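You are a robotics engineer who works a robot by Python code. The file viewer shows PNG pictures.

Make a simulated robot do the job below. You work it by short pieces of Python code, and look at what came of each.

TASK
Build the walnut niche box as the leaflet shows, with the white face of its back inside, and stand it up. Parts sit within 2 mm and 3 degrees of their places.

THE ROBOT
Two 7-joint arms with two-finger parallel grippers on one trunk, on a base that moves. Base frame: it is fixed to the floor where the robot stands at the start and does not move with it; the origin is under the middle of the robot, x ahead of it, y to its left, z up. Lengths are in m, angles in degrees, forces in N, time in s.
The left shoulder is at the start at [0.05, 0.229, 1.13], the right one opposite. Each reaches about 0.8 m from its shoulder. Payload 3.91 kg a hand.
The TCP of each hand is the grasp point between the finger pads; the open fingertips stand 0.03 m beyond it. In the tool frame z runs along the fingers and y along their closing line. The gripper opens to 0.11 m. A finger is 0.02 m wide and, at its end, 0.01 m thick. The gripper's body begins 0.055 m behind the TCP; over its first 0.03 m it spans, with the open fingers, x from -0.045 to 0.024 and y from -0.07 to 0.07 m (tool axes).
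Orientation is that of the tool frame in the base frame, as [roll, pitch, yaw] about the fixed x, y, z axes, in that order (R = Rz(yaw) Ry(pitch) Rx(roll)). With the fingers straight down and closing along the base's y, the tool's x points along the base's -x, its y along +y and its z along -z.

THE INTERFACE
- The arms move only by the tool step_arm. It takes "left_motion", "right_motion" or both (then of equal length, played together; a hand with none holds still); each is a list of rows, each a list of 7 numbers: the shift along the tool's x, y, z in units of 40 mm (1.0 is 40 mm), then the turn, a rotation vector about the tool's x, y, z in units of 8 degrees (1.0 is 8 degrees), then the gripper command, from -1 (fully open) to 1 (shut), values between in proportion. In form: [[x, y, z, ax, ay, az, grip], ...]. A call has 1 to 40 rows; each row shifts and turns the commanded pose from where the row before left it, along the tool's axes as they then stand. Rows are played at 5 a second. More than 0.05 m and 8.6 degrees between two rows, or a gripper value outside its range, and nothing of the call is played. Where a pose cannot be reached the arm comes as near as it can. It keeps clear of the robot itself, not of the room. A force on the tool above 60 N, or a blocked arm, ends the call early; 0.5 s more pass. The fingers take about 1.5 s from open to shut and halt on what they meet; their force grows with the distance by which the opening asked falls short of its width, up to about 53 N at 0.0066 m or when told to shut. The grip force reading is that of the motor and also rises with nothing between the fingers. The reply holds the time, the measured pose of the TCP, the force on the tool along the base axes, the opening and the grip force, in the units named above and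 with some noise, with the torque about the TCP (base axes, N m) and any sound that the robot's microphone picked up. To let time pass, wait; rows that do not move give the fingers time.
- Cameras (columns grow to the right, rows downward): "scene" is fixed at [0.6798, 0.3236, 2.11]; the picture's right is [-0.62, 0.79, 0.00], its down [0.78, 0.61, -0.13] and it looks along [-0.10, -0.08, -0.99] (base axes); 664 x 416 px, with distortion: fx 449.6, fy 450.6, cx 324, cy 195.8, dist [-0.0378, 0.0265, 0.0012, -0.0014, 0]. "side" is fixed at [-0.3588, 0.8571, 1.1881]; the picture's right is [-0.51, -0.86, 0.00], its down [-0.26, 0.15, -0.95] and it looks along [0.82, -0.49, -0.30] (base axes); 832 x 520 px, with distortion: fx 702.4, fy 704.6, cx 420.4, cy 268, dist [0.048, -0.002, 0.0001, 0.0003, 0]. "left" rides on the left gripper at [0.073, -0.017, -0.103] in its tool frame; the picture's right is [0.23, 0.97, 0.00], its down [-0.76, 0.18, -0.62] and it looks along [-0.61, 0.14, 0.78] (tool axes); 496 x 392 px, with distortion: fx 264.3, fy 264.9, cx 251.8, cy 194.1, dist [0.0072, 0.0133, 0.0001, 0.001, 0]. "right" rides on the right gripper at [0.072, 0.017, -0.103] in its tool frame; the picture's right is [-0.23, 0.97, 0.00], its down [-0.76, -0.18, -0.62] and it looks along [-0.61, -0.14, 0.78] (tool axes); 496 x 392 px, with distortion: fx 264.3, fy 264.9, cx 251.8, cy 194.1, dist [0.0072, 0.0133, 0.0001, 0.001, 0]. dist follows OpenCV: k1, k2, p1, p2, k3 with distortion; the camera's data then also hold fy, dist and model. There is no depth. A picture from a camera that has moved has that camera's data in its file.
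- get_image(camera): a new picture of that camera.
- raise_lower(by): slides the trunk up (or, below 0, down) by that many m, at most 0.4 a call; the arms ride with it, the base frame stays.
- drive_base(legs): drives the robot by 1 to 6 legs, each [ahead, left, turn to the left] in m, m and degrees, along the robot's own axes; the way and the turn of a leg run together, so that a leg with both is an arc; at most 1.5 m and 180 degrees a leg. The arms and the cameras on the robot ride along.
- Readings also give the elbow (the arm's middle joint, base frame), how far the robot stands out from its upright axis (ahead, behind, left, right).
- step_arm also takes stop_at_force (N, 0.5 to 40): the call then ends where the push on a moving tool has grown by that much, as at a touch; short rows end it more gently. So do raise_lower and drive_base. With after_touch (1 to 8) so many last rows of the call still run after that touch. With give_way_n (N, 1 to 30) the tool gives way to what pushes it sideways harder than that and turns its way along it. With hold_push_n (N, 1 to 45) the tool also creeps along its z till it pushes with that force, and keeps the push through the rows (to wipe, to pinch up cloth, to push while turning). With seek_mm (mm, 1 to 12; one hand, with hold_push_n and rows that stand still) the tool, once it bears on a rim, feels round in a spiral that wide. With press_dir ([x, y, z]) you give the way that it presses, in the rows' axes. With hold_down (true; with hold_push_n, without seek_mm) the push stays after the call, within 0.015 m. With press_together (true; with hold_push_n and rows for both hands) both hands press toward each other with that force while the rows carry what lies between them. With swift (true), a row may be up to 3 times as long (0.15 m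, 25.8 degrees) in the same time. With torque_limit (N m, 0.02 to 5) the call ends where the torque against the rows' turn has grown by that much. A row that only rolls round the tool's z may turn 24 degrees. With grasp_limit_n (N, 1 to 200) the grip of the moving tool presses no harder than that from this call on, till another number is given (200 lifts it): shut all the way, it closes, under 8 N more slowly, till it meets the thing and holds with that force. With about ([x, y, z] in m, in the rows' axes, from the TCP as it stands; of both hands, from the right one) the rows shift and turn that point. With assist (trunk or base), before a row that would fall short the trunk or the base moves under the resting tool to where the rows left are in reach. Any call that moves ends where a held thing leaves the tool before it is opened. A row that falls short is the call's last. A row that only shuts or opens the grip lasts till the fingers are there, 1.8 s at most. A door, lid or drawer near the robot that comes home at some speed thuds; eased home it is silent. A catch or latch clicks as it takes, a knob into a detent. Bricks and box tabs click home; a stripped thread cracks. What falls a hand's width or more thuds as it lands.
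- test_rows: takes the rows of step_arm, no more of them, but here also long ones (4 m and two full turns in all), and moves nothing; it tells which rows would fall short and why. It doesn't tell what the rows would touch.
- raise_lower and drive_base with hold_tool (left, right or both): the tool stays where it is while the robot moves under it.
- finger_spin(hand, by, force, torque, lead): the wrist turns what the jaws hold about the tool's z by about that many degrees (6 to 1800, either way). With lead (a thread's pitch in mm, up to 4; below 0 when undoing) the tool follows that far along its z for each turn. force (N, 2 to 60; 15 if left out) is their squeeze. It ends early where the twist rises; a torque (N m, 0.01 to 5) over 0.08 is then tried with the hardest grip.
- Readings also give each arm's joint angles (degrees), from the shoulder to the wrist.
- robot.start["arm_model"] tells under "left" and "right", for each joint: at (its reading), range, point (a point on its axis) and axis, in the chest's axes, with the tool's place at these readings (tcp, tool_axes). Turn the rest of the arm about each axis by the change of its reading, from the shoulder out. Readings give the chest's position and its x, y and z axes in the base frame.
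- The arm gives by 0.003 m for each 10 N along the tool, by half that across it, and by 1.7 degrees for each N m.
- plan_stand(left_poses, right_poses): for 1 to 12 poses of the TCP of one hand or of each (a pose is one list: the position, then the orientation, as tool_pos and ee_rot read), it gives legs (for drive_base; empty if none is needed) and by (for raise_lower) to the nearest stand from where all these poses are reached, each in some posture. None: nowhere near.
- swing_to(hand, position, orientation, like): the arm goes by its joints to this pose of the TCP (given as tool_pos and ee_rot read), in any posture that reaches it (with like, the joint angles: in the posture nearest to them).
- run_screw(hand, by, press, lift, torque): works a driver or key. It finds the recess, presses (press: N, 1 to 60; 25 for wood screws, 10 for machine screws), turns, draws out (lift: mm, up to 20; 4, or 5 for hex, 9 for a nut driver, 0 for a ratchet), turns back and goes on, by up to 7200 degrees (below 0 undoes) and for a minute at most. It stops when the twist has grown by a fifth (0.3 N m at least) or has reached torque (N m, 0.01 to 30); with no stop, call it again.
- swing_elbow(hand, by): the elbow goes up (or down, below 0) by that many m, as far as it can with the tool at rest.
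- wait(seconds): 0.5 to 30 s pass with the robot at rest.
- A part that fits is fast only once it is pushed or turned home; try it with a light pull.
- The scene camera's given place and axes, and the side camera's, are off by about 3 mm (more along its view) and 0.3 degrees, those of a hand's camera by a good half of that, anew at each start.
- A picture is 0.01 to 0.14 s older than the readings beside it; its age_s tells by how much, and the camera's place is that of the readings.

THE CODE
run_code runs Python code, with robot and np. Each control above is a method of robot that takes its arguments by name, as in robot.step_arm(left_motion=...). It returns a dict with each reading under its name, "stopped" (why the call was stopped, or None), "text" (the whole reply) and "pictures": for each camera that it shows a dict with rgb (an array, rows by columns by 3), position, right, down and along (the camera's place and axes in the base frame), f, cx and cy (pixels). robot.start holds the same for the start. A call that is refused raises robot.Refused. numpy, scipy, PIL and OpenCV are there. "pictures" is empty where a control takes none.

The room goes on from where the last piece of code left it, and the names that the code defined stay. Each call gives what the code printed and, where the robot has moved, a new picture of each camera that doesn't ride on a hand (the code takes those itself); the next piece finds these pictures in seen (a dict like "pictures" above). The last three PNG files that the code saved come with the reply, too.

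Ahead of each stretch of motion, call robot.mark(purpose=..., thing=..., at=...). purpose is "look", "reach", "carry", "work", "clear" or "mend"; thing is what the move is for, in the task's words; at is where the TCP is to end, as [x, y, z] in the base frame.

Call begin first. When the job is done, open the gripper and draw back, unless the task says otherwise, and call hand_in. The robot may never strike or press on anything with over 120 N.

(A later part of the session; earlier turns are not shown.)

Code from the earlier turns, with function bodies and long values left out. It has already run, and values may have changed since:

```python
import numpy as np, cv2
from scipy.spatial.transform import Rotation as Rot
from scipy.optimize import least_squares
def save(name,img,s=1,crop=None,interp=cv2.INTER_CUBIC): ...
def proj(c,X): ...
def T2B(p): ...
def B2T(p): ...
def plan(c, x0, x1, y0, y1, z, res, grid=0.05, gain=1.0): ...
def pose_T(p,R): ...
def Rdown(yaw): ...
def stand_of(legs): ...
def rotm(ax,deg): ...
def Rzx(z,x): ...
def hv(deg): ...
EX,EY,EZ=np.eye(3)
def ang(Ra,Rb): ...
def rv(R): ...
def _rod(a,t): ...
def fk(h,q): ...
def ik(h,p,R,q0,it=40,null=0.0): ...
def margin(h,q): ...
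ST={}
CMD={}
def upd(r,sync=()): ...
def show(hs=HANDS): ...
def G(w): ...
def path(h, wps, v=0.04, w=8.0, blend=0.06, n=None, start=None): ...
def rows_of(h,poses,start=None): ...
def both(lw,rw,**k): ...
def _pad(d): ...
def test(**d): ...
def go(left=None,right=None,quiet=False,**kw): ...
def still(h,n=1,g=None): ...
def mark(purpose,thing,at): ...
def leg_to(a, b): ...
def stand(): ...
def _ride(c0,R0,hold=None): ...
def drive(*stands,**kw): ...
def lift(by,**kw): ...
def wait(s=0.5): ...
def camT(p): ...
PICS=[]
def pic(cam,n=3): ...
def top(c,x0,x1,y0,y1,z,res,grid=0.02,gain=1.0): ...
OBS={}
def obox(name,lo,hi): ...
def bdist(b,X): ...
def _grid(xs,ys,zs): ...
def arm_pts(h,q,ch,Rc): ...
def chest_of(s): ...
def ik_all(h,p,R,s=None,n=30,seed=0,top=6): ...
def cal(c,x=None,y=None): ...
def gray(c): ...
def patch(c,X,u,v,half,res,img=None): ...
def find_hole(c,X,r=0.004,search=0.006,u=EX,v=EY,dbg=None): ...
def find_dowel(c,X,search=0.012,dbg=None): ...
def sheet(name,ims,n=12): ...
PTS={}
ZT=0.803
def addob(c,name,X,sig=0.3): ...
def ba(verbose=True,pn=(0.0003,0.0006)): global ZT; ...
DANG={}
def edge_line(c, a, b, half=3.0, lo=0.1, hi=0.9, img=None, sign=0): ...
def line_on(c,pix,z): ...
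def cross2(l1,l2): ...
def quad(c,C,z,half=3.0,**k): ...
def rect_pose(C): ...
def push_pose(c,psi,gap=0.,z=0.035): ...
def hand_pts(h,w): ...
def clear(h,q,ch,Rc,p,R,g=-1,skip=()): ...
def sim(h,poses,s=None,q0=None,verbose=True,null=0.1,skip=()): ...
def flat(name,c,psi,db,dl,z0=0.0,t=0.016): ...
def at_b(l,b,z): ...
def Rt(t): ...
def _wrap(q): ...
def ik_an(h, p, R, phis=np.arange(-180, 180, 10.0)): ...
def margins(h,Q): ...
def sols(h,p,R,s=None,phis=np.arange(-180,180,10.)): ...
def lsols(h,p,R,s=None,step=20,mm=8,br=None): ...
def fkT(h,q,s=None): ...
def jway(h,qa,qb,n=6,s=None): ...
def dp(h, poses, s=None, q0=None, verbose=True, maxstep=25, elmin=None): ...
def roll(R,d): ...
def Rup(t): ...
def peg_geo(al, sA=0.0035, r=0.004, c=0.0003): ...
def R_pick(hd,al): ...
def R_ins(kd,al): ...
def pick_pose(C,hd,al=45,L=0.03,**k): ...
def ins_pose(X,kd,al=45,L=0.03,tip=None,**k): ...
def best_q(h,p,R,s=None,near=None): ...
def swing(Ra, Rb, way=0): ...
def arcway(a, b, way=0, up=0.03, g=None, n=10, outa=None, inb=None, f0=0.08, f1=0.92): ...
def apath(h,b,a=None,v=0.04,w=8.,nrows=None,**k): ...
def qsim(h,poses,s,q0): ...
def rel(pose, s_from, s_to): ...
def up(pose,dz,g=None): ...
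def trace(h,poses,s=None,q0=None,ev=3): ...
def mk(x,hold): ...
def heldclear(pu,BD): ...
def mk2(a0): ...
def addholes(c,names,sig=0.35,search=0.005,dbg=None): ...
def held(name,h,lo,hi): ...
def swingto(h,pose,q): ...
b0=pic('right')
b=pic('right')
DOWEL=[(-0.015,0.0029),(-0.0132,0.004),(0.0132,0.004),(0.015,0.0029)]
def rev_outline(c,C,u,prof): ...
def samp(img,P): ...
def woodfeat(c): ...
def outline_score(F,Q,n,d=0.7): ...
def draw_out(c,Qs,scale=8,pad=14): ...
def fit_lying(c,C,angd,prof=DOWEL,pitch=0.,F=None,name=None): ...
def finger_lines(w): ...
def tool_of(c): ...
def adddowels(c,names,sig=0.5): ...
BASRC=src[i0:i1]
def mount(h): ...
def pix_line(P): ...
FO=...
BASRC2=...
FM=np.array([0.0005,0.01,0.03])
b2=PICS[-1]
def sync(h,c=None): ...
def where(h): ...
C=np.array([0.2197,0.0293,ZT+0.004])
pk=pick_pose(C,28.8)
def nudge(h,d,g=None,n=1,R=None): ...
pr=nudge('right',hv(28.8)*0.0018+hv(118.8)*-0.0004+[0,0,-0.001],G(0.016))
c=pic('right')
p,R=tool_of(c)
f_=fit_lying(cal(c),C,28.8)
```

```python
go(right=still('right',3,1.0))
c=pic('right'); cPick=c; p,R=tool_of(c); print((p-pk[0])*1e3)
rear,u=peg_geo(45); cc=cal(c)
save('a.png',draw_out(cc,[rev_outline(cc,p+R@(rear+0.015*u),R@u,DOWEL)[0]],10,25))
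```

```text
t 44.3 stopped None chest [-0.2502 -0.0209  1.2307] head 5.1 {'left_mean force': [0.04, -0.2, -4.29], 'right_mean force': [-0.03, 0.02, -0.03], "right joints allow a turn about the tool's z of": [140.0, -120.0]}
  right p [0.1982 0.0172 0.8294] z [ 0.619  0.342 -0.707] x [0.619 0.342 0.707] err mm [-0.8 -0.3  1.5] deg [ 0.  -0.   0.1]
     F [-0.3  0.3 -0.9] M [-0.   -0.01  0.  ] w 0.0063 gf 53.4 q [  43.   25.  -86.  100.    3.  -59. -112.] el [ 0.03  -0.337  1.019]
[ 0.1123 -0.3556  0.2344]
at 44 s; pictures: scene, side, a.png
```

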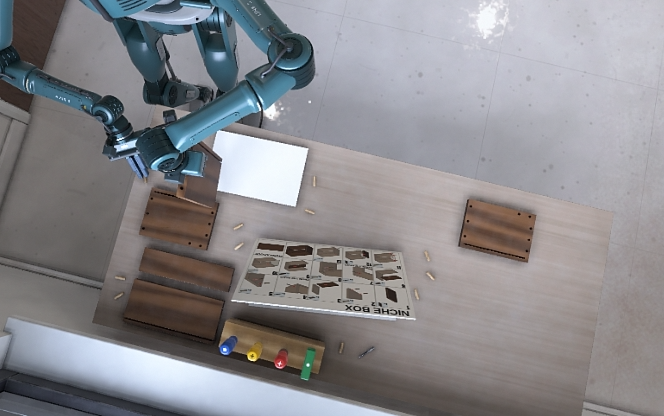

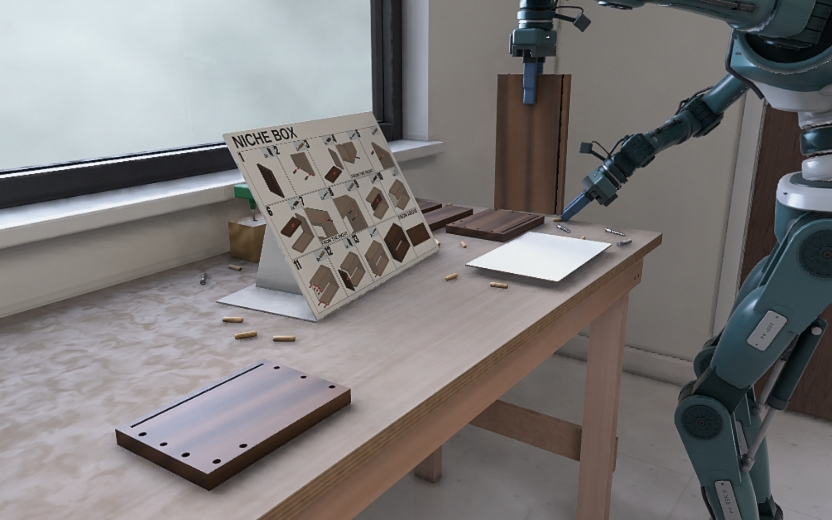

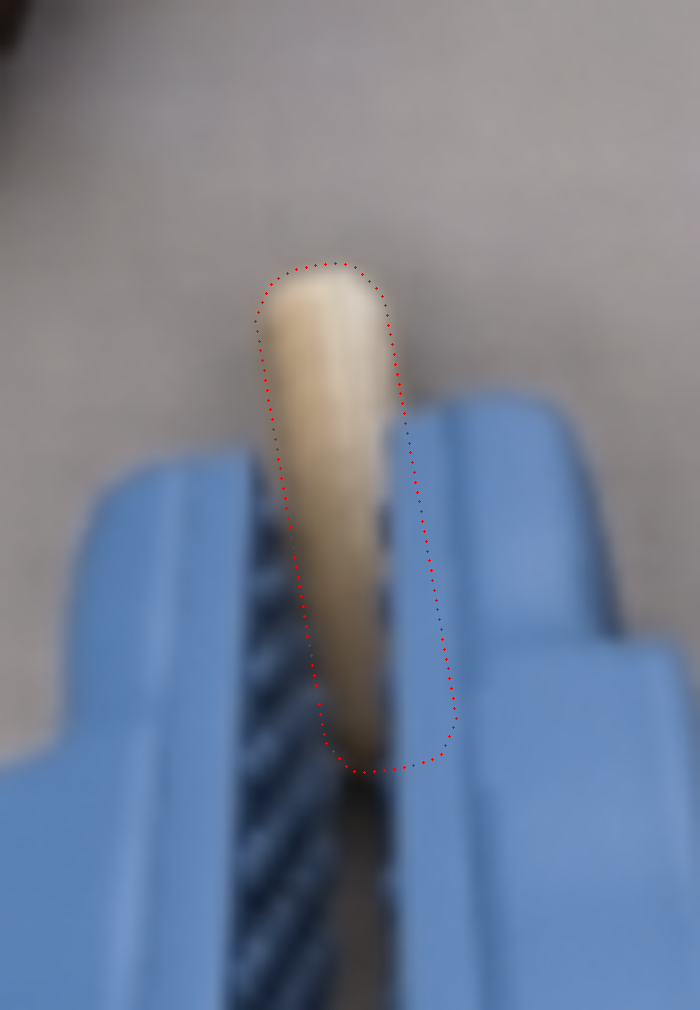

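```python
print(sync('right',c))
ip=ins_pose(PTS['R8'],50); pre=up(ip,0.012,1.0)
pr=apath('right',pre,outa=[0,0,0.07],inb=[0,0,0.06]); sim('right',pr[1:]); ok=test(right=pr)
mark('carry','dowel',up(ip,-0.011)[0]); go(right=pr+[pr[-1]]*2)
c=pic('right'); p,R=tool_of(c); cc=cal(c); print((p-pre[0])*1e3,rv(R@pre[1].T))
circ=lambda X,r,u=EX,v=EY:np.asarray(X)+r*(np.cos(np.linspace(0,6.283,40))[:,None]*u+np.sin(np.linspace(0,6.283,40))[:,None]*v)
save('a.png',draw_out(cc,[rev_outline(cc,p+R@(rear+0.015*u),R@u,DOWEL)[0],proj(cc,circ(PTS['R8'],0.004))],9,25))
save('b.png',c['rgb'],2.5)
l_=pic('left'); lc_=cal(l_); save('c.png',draw_out(lc_,[rev_outline(lc_,p+R@(rear+0.015*u),R@u,DOWEL)[0],proj(lc_,circ(PTS['R8'],0.004))],12,25))
```

```text
[-1.7 -0.9  1.2]
 sim right 21 err 0.0000 margin 24 jump 6 {'arm': (0.104, 'w:table', 0), 'hand': (0.064, 'h:table', 0), 'finger': (0.024, 'f:sideR', 20)} q [ 36.   1. -35.  67.  33. -53. -17.] el [ 0.01 -0.22  0.99]
test(22 rows): every row is in reach
t 49.2 stopped None chest [-0.2502 -0.0209  1.2311] head 5.1 {'left_mean force': [-0.16, 0.18, -3.93], 'right_mean force': [0.09, 0.09, -0.46], "right joints allow a turn about the tool's z of": [80.0, -310.0]}
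  right p [0.3468 0.0511 0.872 ] z [ 0.456  0.54  -0.707] x [-0.453 -0.543 -0.707] err mm [ 0.1 -0.8  1. ] deg [-0.1 -0.1 -0. ]
     F [ 0.1 -0.2  0. ] M [-0.02  0.01 -0.02] w 0.0063 gf 53.0 q [ 33.  -4. -24.  67.  27. -57. -24.] el [ 0.    -0.195  0.981]
[-2.0795 -1.118   1.1464] [-0.0555 -0.0716  0.014 ]
at 49 s; pictures: scene, side, a.png, b.png, c.png
```

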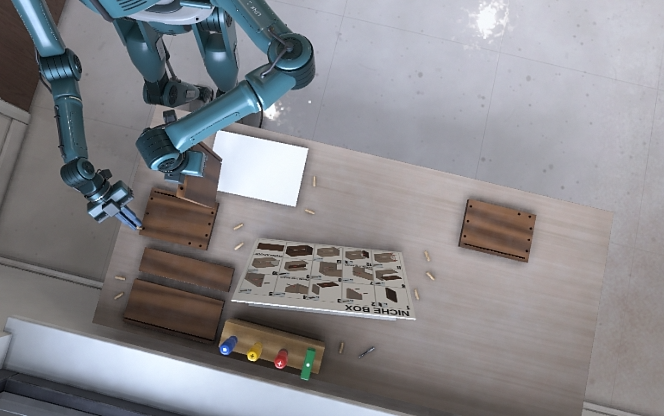

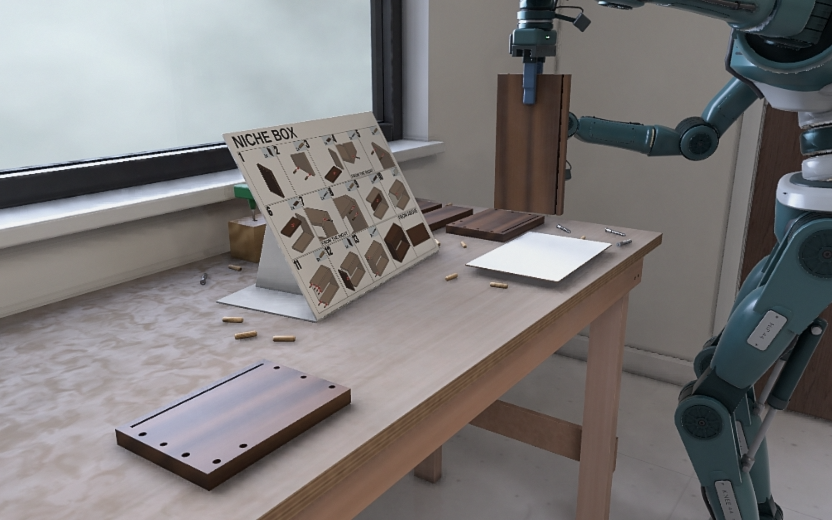

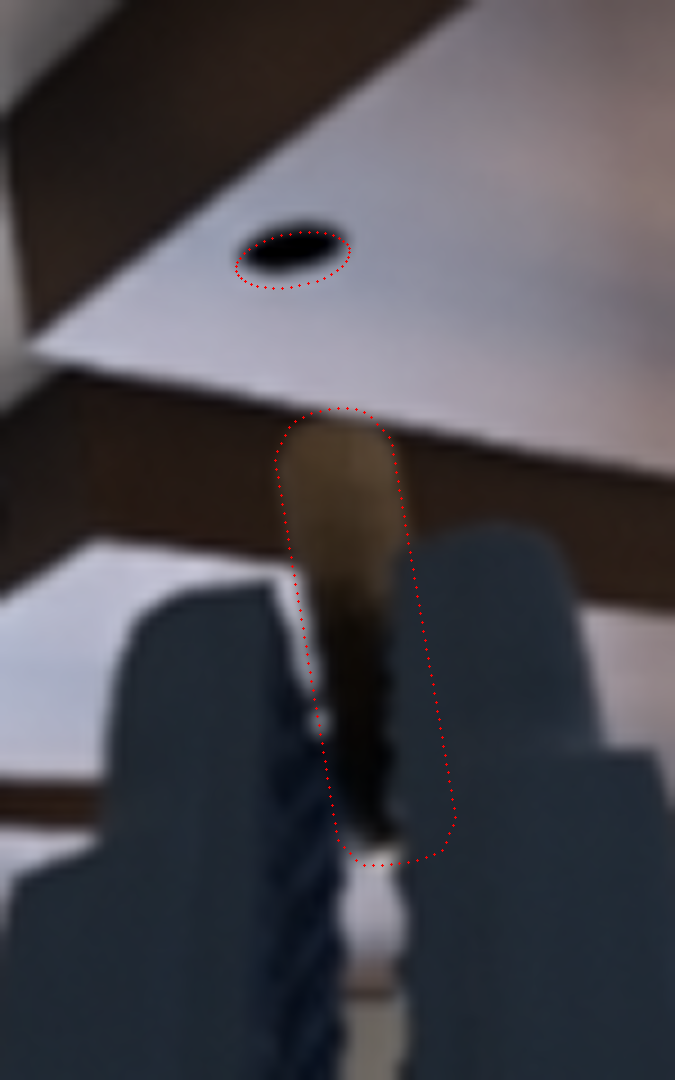

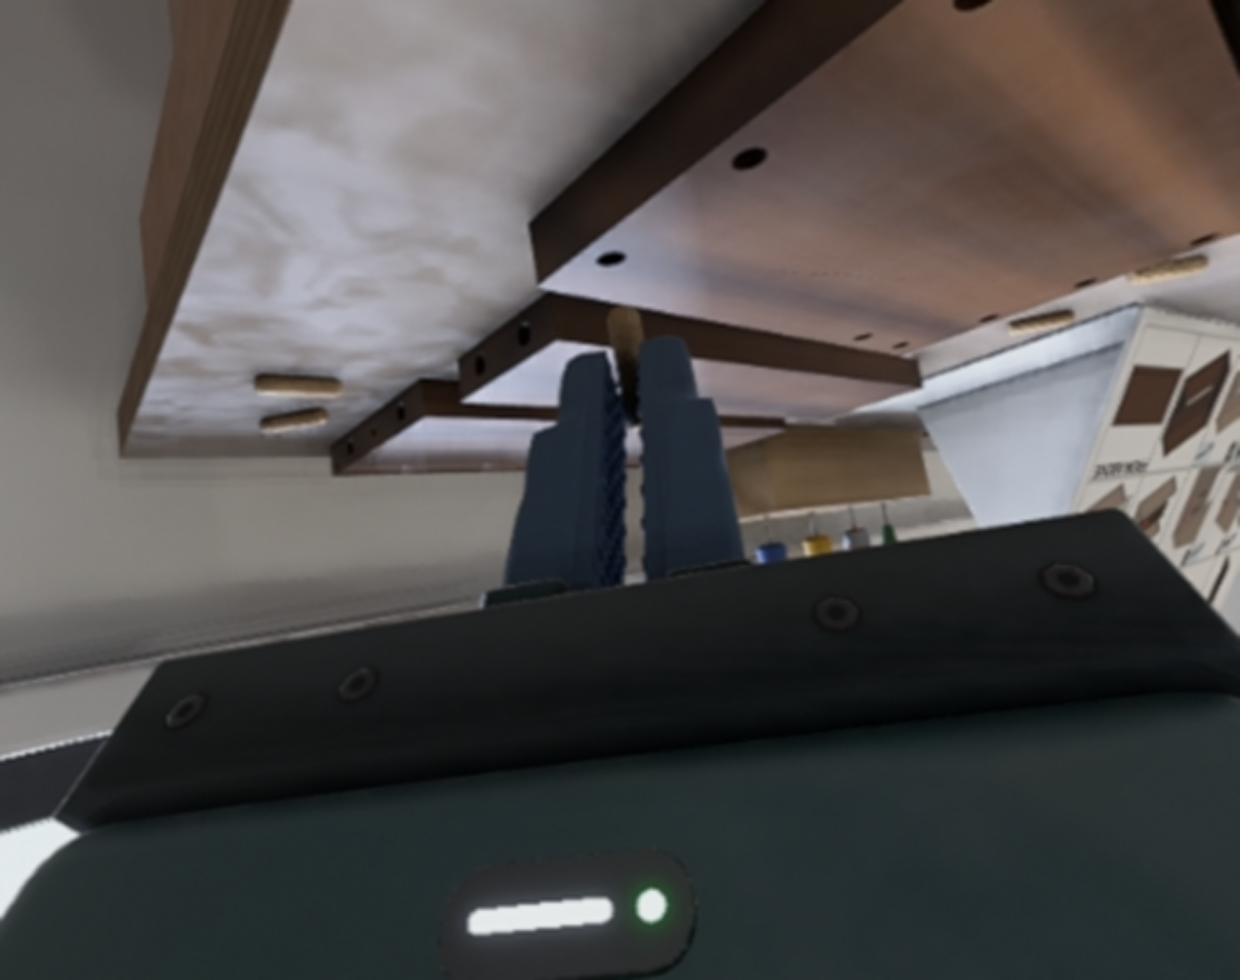

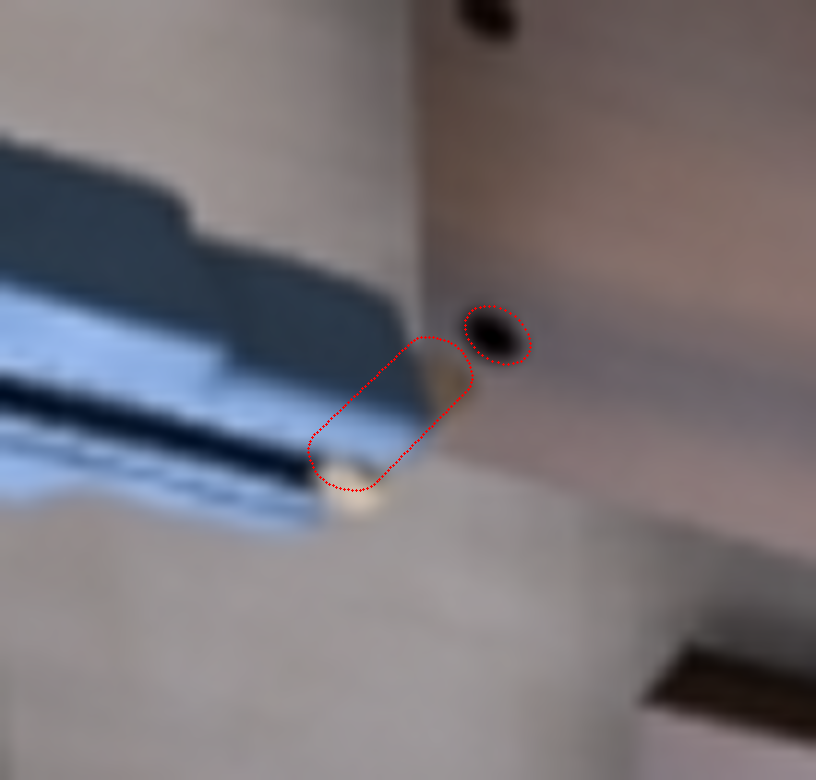

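```python
def locate(c,names,search=0.005,rot=False,verbose=True,P=None):
    P=P or PTS; cc=cal(c); uv=[]; 
    for n in names:
        X,r_,ct=find_hole(cc,P[n],search=search); uv.append(proj(cc,X))
    uv=np.array(uv); W=np.array([P[n] for n in names])
    def mod(x):
        d=dict(cc); d['position']=cc['position']+x[:3]; Q=Rot.from_rotvec(x[3:]).as_matrix()
        for k in ('right','down','along'): d[k]=Q@cc[k]
        return d
    s=least_squares(lambda x:np.r_[((proj(mod(x),W)-uv)/0.3).ravel(),x[:3]/0.003,x[3:]/(0.003 if rot else 0.0007)],np.zeros(6),x_scale=1e-3,loss='soft_l1')
    sd=np.sqrt(np.diag(np.linalg.inv(s.jac.T@s.jac)))
    if verbose: print('shift mm',(s.x[:3]*1e3).round(2),'+-',(sd[:3]*1e3).round(2),'deg',np.degrees(s.x[3:]).round(2),'res',np.abs(proj(mod(s.x),W)-uv).max(1).round(1))
    return s.x,mod(s.x)
for n in ('R7','R8','R4','R5','R3','R2'): print(n,proj(cc,PTS[n])*2.5)
x_,ccx=locate(c,['R7','R8','R4','R5','R3','R2'],search=0.008)
for k in (b0,b,b2): locate(k,['R6','R7','R1'] if k is not b0 else ['R6','R7','R8','R1','R2','R3','R4','R5'])
locate(l_,['R7','R8','R5','R6']); locate(PICS[11],['R7','R8','R5','R6'])
pq,Rq=fkT('right',ST['right']['q']); print('fk',(pq-pre[0])*1e3,'read',(ST['right']['p']-pre[0])*1e3,'cam',(p-pre[0])*1e3)
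```

```text
R7 [746.2567 162.6121]
R8 [610.1862 261.264 ]
R4 [899.1217 345.0838]
R5 [860.8818 337.31  ]
R3 [986.5415 318.7201]
R2 [1081.831  283.454]
shift mm [0.99 0.68 0.25] +- [0.3  0.34 0.27] deg [-0.01 -0.    0.02] res [0.2 0.1 0.2 0.1 0.1 0.1]
shift mm [ 0.27 -0.97  0.29] +- [0.37 0.64 0.65] deg [-0.   -0.    0.01] res [0.  0.  0.1 0.2 0.1 0.1 0.1 0.1]
shift mm [-0.49 -0.02  0.62] +- [0.33 0.31 0.45] deg [0. 0. 0.] res [0.1 0.1 0. ]
shift mm [-0.75 -0.94  1.43] +- [0.33 0.31 0.45] deg [ 0.  0. -0.] res [0. 0. 0.]
shift mm [-0.84  0.87  0.34] +- [0.66 0.55 1.2 ] deg [-0.  0.  0.] res [0.1 0.2 0.1 0.1]
shift mm [-0.94  0.74  0.4 ] +- [0.66 0.55 1.19] deg [-0.  0.  0.] res [0.1 0.1 0.1 0.1]
fk [-1.027   0.3128  1.5455] read [ 0.1473 -0.8168  0.9788] cam [-2.0795 -1.118   1.1464]
at 49 s; pictures: none, as the robot has not moved
```

```python
xl,lcx=locate(l_,['R7','R8','R5','R6'])
pt=p+x_[:3]
def finger_box(w):
    out=[]
    for k in (1,-1):
        for y in (w/2+0.0013,w/2+0.01):
            out.append(np.array([[0.0095,k*y,z] for z in np.linspace(0.0,0.0297,14)]+[[x,k*y,0.0297] for x in np.linspace(0.0095,-0.0095,10)]+[[-0.0095,k*y,z] for z in np.linspace(0.0297,0.0,14)]))
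    return out
save('a.png',draw_out(lcx,[rev_outline(lcx,pt+R@(rear+0.015*u),R@u,DOWEL)[0],proj(lcx,circ(PTS['R8'],0.004))]+[proj(lcx,L@R.T+pt) for L in finger_box(0.0063)],18,8))
save('b.png',draw_out(ccx,[rev_outline(ccx,pt+R@(rear+0.015*u),R@u,DOWEL)[0],proj(ccx,circ(PTS['R8'],0.004))]+[proj(ccx,L@R.T+pt) for L in finger_box(0.0063)[::2]],10,8))
print(pt+R@(rear+0.03*u)-PTS['R8'])
```

```text
shift mm [-0.84  0.87  0.34] +- [0.66 0.55 1.2 ] deg [-0.  0.  0.] res [0.1 0.2 0.1 0.1]
[-0.001  -0.0005  0.0134]
at 49 s; pictures: a.png, b.png
```

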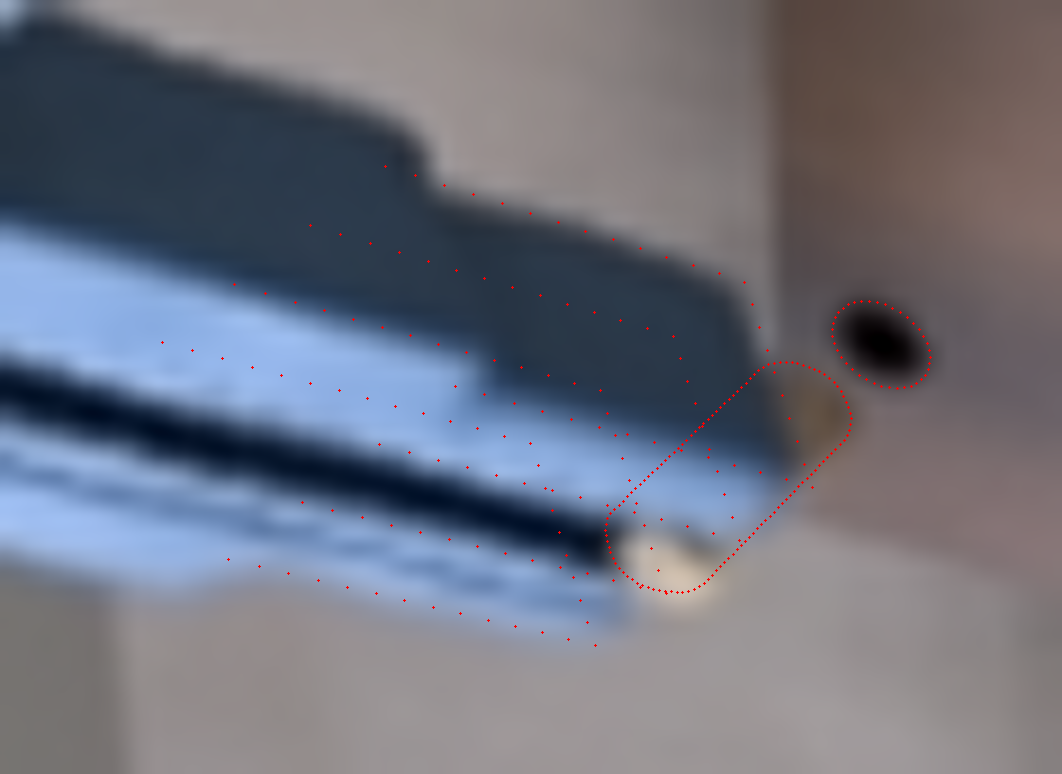

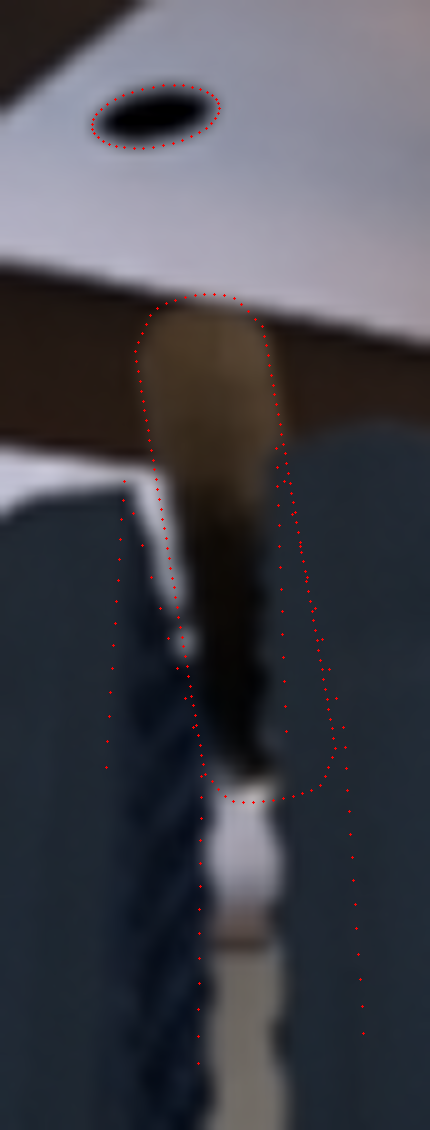

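```python
CMD['right']=(pt.copy(),R.copy(),1.0)
tip_t=rear+0.03*u
def tipz(h='right'): return ST[h]['p']+ST[h]['R']@tip_t
ip=(ins_pose(PTS['R8']+[-0.0002,0,0],50)[0],R)
pr=[up(ip,z,1.0) for z in (0.009,0.005,0.003)]+[up(ip,z,1.0) for z in np.arange(0.0015,-0.0116,-0.0015)]
mark('work','dowel',pr[-1][0])
r=go(right=pr,stop_at_force=6); print(r['text'][:200]); print((tipz()-PTS['R8'])*1e3)
c=pic('right'); save('a.png',c['rgb'],6,(190,70,310,190))
```

```text
t 51.9 stopped stopped in row 11 (right hand): the force on the tool changed by as much as was asked; the commanded pose now lies on the row's line, as far along as the tool got chest [-0.2502 -0.0209  1.231 ] head 5.1 {"right joints allow a turn about the tool's z of": [90.0, -320.0], 'stopped in row 11 (right hand)': "the force on the tool changed by as much as was asked; the commanded pose now lies on the row's line, as far along as the tool got"}
  right p [0.3467 0.0518 0.8545] z [ 0.456  0.54  -0.707] x [-0.452 -0.543 -0.707] err mm [0. 0. 0.] deg [0. 0. 0.]
     F [-0.8 -0.1 -0.3] M [0.04 0.   0.06] w 0.0063 gf 52.7 q [ 33.  -5. -25.  64.  28. -54. -26.] el [-0.002 -0.197  0.981]
time_s: 51.9
left_tool_pos: [0.7162, -0.0383, 1.1102]
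left_ee_rot: [179.7, -0.2, -150.1]
left_force: [0.1, 0.4, -4.2]
left_wrist_torque: [0.0, 0.0, -0.01]
left_grip_width: 0.0178
left_grip_force: 52.6
[ 0.147  -0.1962 -4.5207]
at 52 s; pictures: scene, side, a.png
```

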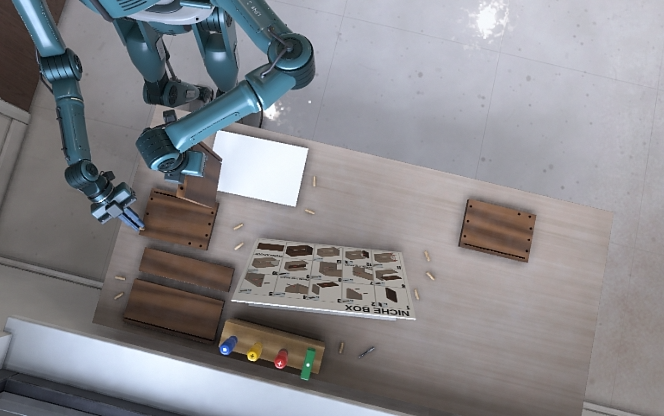

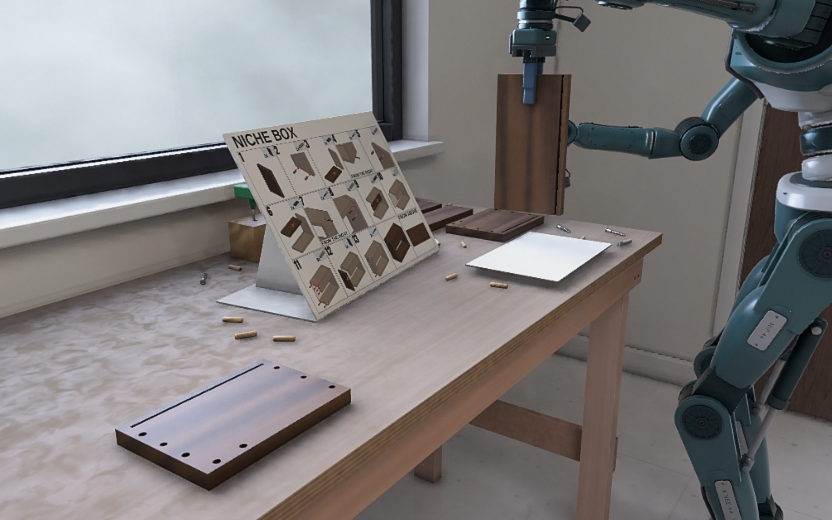

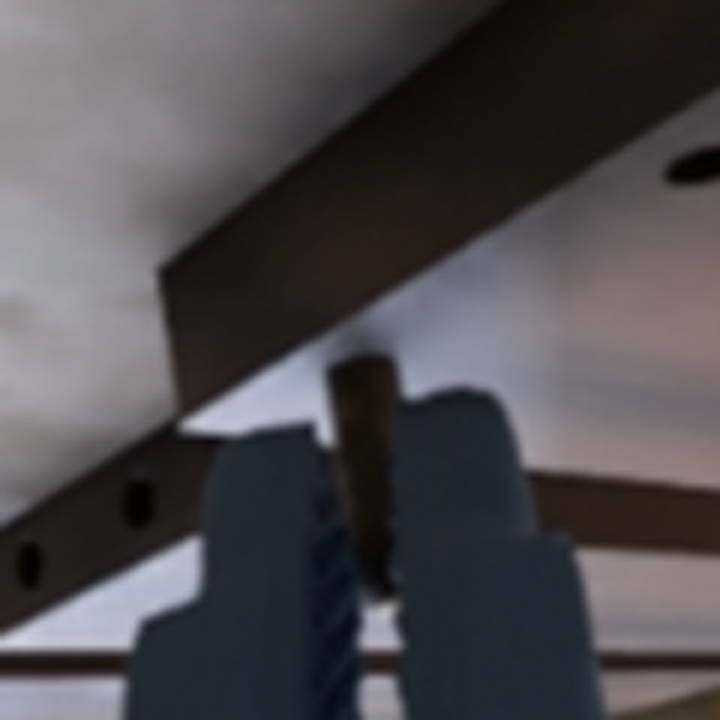

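```python
def press(h,N,n=8,d=-EZ,**kw):
    pd=[float(x) for x in CMD[h][1].T@np.asarray(d)]
    r=go(**{h:still(h,n)},hold_push_n=N,press_dir=pd,**kw); return r
r=press('right',25); print((tipz()-PTS['R8'])*1e3)
c=pic('right'); p,R=tool_of(c); print((p+R@tip_t-PTS['R8'])*1e3); cc=cal(c)
save('a.png',draw_out(cc,[rev_outline(cc,p+R@(rear+0.015*u),R@u,DOWEL)[0],proj(cc,circ(PTS['R8'],0.004))],9,25))
```

```text
t 53.7 stopped None chest [-0.253  -0.0217  1.2303] head 5.0 {'left_mean force': [-0.23, -0.03, -4.41], 'right_mean force': [-2.63, -6.05, 15.67], "right joints allow a turn about the tool's z of": [90.0, -330.0]}
  right p [0.3486 0.0512 0.846 ] z [ 0.475  0.556 -0.682] x [-0.433 -0.527 -0.731] err mm [0. 0. 0.] deg [0. 0. 0.]
     F [-7.1 -6.7 23.2] M [ 0.34 -0.28  0.02] w 0.0063 gf 52.9 q [ 32.  -5. -24.  62.  29. -50. -28.] el [-0.008 -0.197  0.978]
[  3.156    0.1728 -12.1354]
[  1.0771   0.5734 -12.1567]
at 54 s; pictures: scene, side, a.png
```

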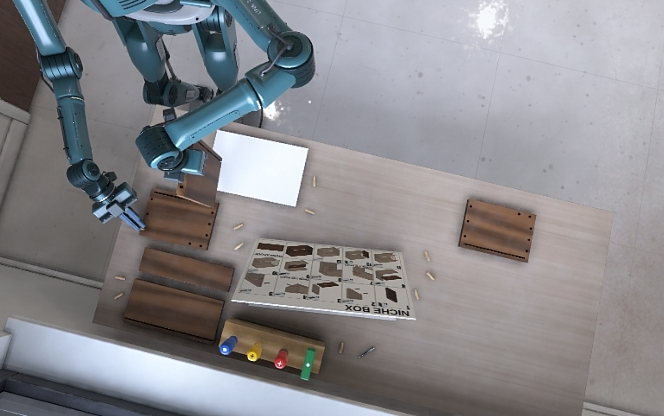

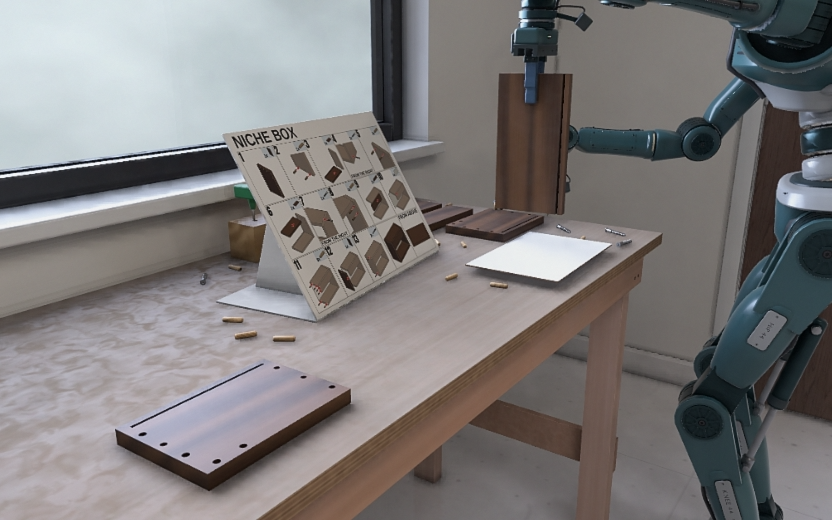

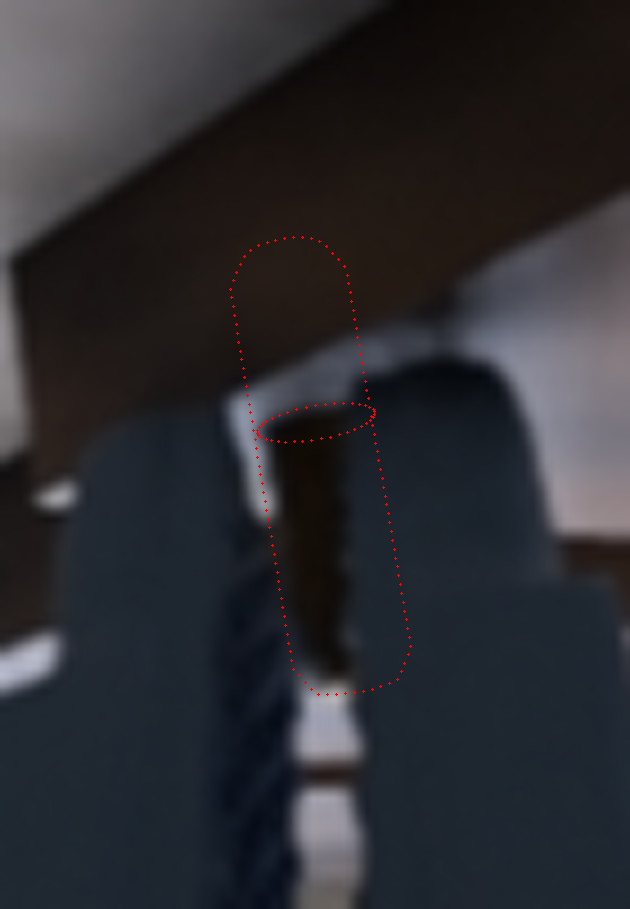

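```python
wait(0.5); show('right'); print((tipz()-PTS['R8'])*1e3)
c=pic('right'); p,R=tool_of(c); print((p+R@tip_t-PTS['R8'])*1e3); x_,ccx=locate(c,['R7','R4','R5']); print((p+x_[:3]+R@tip_t-PTS['R8'])*1e3)
```

```text
t 54.2 stopped None chest [-0.2531 -0.0216  1.2303] head 5.1 {'left_mean force': [-0.1, 0.32, -4.41], 'right_mean force': [-3.64, -7.81, 23.38]}
  right p [0.3487 0.0514 0.8458] z [ 0.473  0.559 -0.681] x [-0.43  -0.528 -0.733] err mm [ 0.1  0.2 -0.2] deg [ 0.1 -0.1  0.2]
     F [-6.4 -6.2 24.1] M [ 0.34 -0.25  0.02] w 0.0063 gf 53.0 q [ 32.  -5. -24.  62.  29. -50. -28.] el [-0.008 -0.197  0.978]
[  3.2151   0.4672 -12.2899]
[  1.1633   0.7194 -12.369 ]
shift mm [ 0.87  1.69 -0.51] +- [0.83 1.32 0.52] deg [ 0.01 -0.   -0.04] res [0.3 0.3 0.3]
[  2.0325   2.4104 -12.8751]
at 54 s; pictures: scene, side
```

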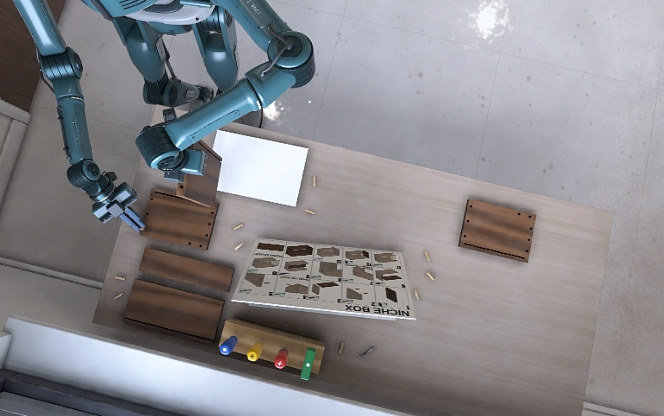

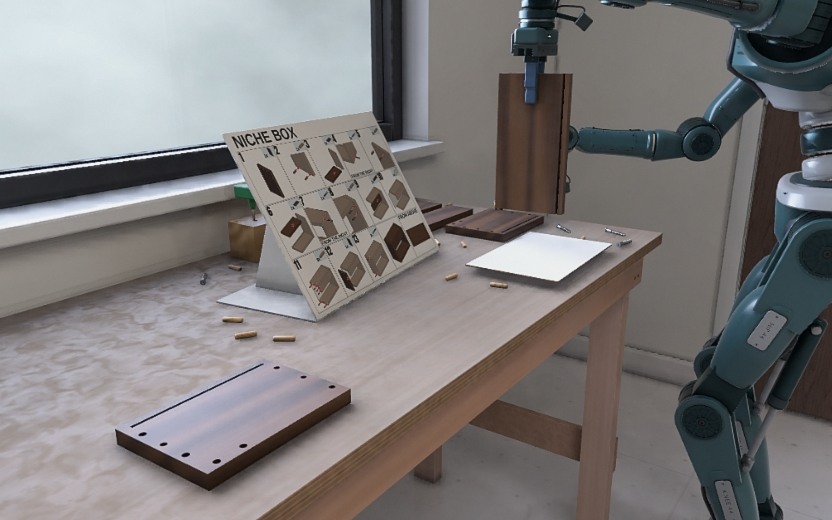

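```python
CMD['right']=(ip[0]+[0,0,-0.012-0.008],ip[1],1.0)
pr=nudge('right',[0,0,0.008],n=2); go(right=pr+[pr[-1]]*2); print((tipz()-PTS['R8'])*1e3)
```

```text
t 55.1 stopped None chest [-0.2513 -0.0231  1.2312] head 5.1 {'left_mean force': [-0.07, 0.32, -3.98], 'right_mean force': [-1.46, -5.2, 11.92], "right joints allow a turn about the tool's z of": [90.0, -330.0]}
  right p [0.349  0.0516 0.8459] z [ 0.465  0.549 -0.695] x [-0.442 -0.536 -0.719] err mm [ 2.6 -0.3 -1.1] deg [ 0.6 -0.9  0.1]
     F [-4.3 -4.8 12. ] M [ 0.19 -0.18  0.01] w 0.0063 gf 52.6 q [ 32.  -5. -25.  62.  28. -51. -28.] el [-0.002 -0.198  0.98 ]
[  3.0151   0.0774 -12.6842]
at 55 s; pictures: scene, side
```

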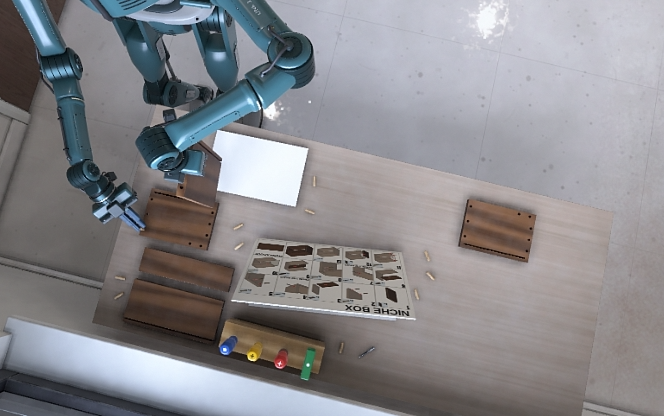

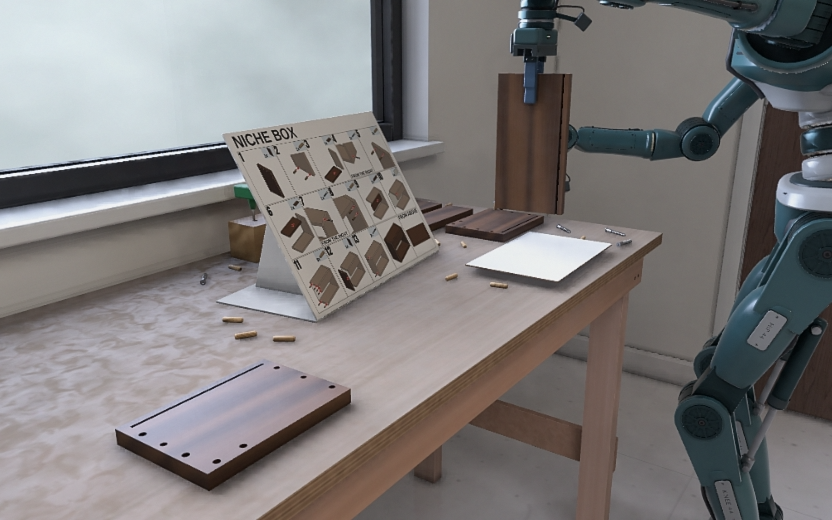

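```python
CMD['right']=(CMD['right'][0]-[0,0,0.008],CMD['right'][1],1.0)
pr=nudge('right',[0,0,0.009],n=2); go(right=pr+[pr[-1]]*2); print((tipz()-PTS['R8'])*1e3)
c=pic('right'); p,R=tool_of(c); x_,ccx=locate(c,['R7','R4','R5']); print((p+x_[:3]+R@tip_t-PTS['R8'])*1e3,(p+R@tip_t-PTS['R8'])*1e3)
save('a.png',draw_out(ccx,[rev_outline(ccx,p+x_[:3]+R@(rear+0.015*u),R@u,DOWEL)[0],proj(ccx,circ(PTS['R8'],0.004))],9,25))
```

```text
t 56.0 stopped None chest [-0.2494 -0.0217  1.231 ] head 5.1 {'left_mean force': [0.13, 0.08, -3.96], 'right_mean force': [-0.47, -0.26, -0.72], "right joints allow a turn about the tool's z of": [90.0, -320.0]}
  right p [0.3506 0.0522 0.8456] z [ 0.454  0.542 -0.707] x [-0.451 -0.544 -0.707] err mm [ 4.2  0.3 -2.4] deg [-0.  -0.   0.2]
     F [-0.4  0.3 -1.7] M [-0.04 -0.01 -0.03] w 0.0063 gf 53.5 q [ 33.  -5. -25.  62.  28. -52. -27.] el [-0.001 -0.194  0.98 ]
[  3.9782   0.2676 -13.421 ]
shift mm [-0.81  0.84 -0.64] +- [1.06 1.66 0.73] deg [ 0.02 -0.01 -0.07] res [0.5 0.5 0.6]
[  1.285    2.0587 -13.5439] [  2.0977   1.2233 -12.9004]
at 56 s; pictures: scene, side, a.png
```

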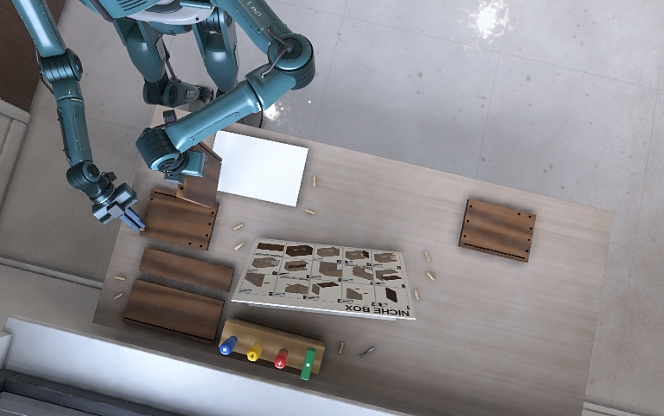

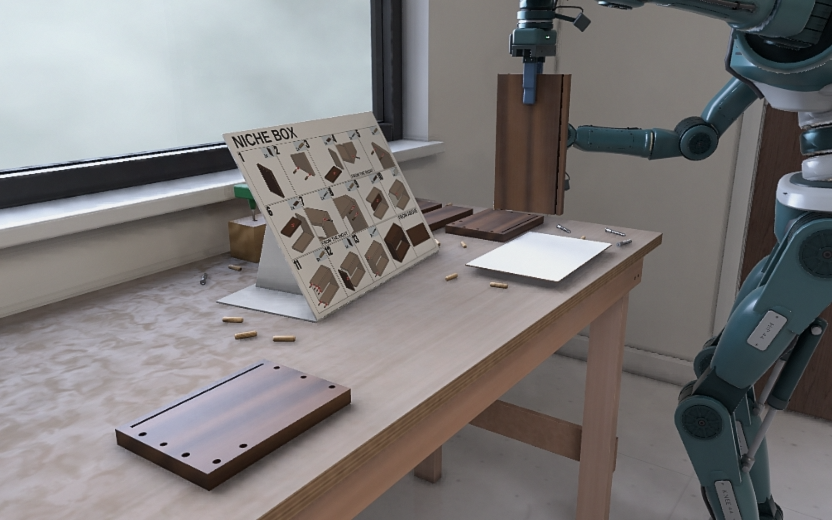

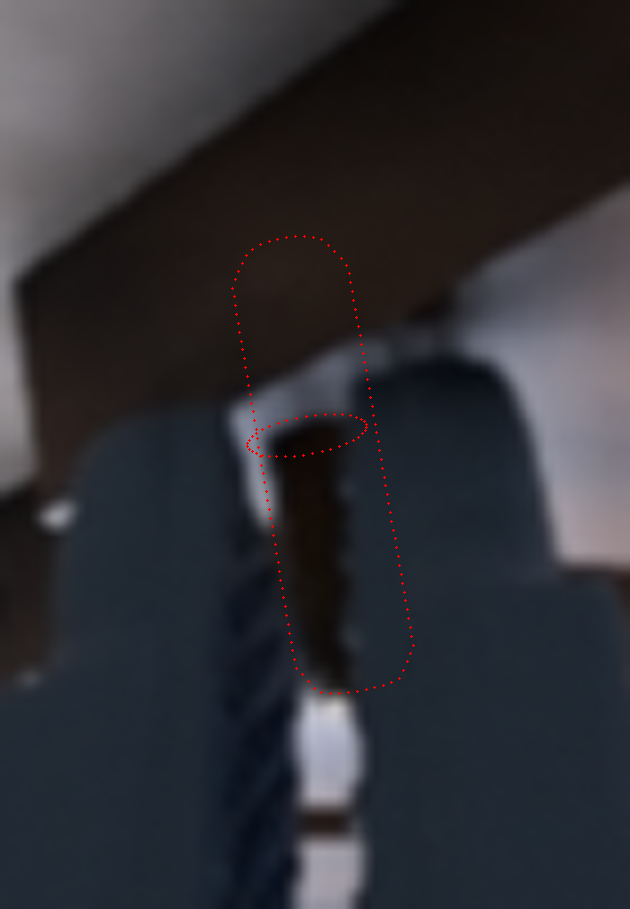

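```python
ba(pn=(0.0008,0.0008))
def est(h,c=None):
    c=c or pic(h,1); return (tool_of(c)[0]+ST[h]['p'])/2
def resync(h,c=None):
    p=est(h,c); e=(p-CMD[h][0])*1e3; CMD[h]=(p,CMD[h][1],CMD[h][2]); return e.round(1)
print(resync('right',c))
pk=pick_pose(PTS['d4'],98.9); look=up(pk,0.05,G(0.022))
op=still('right',2,G(0.022))
a0=op[-1]; pr=apath('right',look,a0,outa=-0.06*a0[1][:,2]+[0,0,0.05],inb=[0,0,0.06],f0=0.15)
OBS['dw8']=(PTS['R8']+[0,0,0.009],np.eye(3),np.array([0.004,0.004,0.009]))
sim('right',pr[2:]); ok=test(right=op+pr)
if ok:
    mark('clear','dowel',a0[0]); go(right=op,quiet=True)
    mark('reach','dowel',pk[0]); go(right=pr+[pr[-1]]*2)
    c=pic('right'); p,R=tool_of(c); print('cam-cmd',(p-CMD['right'][0])*1e3)
    f_=fit_lying(cal(c),PTS['d4'],98.9,name='a.png'); print(f_,f_[0]-PTS['d4']); save('b.png',c['rgb'],2.5)
```

```text
scene [-0.5 -1.   5.9] [ 0.02  0.01 -0.13] sd [1.7 1.8 1.4] [0.08 0.07 0.05]
side [ 0.6 -0.3 -1.7] [ 0.16 -0.14  0.04] sd [1.5 1.4 1.8] [0.08 0.07 0.1 ]
left [-1.4 -0.1  0.6] [-0.08 -0.2  -0.05] sd [0.3 0.4 0.8] [0.1  0.09 0.06]
right [-0.6 -0.3 -5.9] [ 0.13 -0.1  -0.05] sd [0.3 0.4 0.8] [0.09 0.08 0.06]
finger mesh [ 1.3174  9.5108 29.704 ]
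ZT 0.8003 +- 0.0006
 pic 0 scene 37 rms 0.29 worst lfTR 0.9 
 pic 1 side 23 rms 0.32 worst W3 0.8 
 pic 2 left 9 rms 0.35 worst W1 0.6 [ 0.2  0.3 -0.1]
 pic 3 right 3 rms 0.66 worst W1 1.0 [ 0.6  1.1 -0.1]
 pic 4 left 6 rms 0.14 worst d9 0.2 [ 0.3  0.2 -0.1]
 pic 6 left 3 rms 0.01 worst E2 0.0 [-0.1 -0.  -0. ]
 pic 11 left 9 rms 0.39 worst W3 1.0 [ 0.9 -0.9  0.6]
 pic 13 right 12 rms 0.16 worst d5 0.3 [ 0.9 -0.  -0.1]
 pic 14 right 5 rms 0.15 worst d4 0.2 [-0.2  0.4 -0.4]
 pic 12 right 1 rms 0.22 worst d3 0.2 [-0.3 -0.2  0.1]
[ 3.2  0.8 -2.1]
 sim right 19 err 0.0000 margin 18 jump 17 {'arm': (0.124, 'w:table', 18), 'hand': (0.086, 'h:table', 18), 'finger': (0.043, 'f:dw8', 0)} q [ 17.  -5. -36.  91.  43. -81. 127.] el [-0.08 -0.2   0.94]
test(23 rows): every row is in reach
t 61.5 stopped None chest [-0.2495 -0.0217  1.2311] head 5.1 {'left_mean force': [-0.4, -0.03, -3.81], 'right_mean force': [-0.16, -0.14, -0.72], "right joints allow a turn about the tool's z of": [0.0, -330.0]}
  right p [0.1149 0.1313 0.8803] z [-0.108  0.701 -0.705] x [-0.109  0.696  0.71 ] err mm [-2.4  0.4  1.5] deg [ 0.2 -0.  -0. ]
     F [ 0.  -0.4 -0.1] M [ 0.   -0.01  0.01] w 0.0217 gf 0.0 q [ 17.  -5. -36.  92.  43. -81. 127.] el [-0.078 -0.202  0.939]
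cam-cmd [-2.7882 -0.8009  0.9967]
(array([0.1145, 0.1555, 0.8042]), np.float64(97.56966228161548), np.float64(6.982861518859863)) [ 0.0012 -0.0007  0.    ]
at 62 s; pictures: scene, side, a.png, b.png
```

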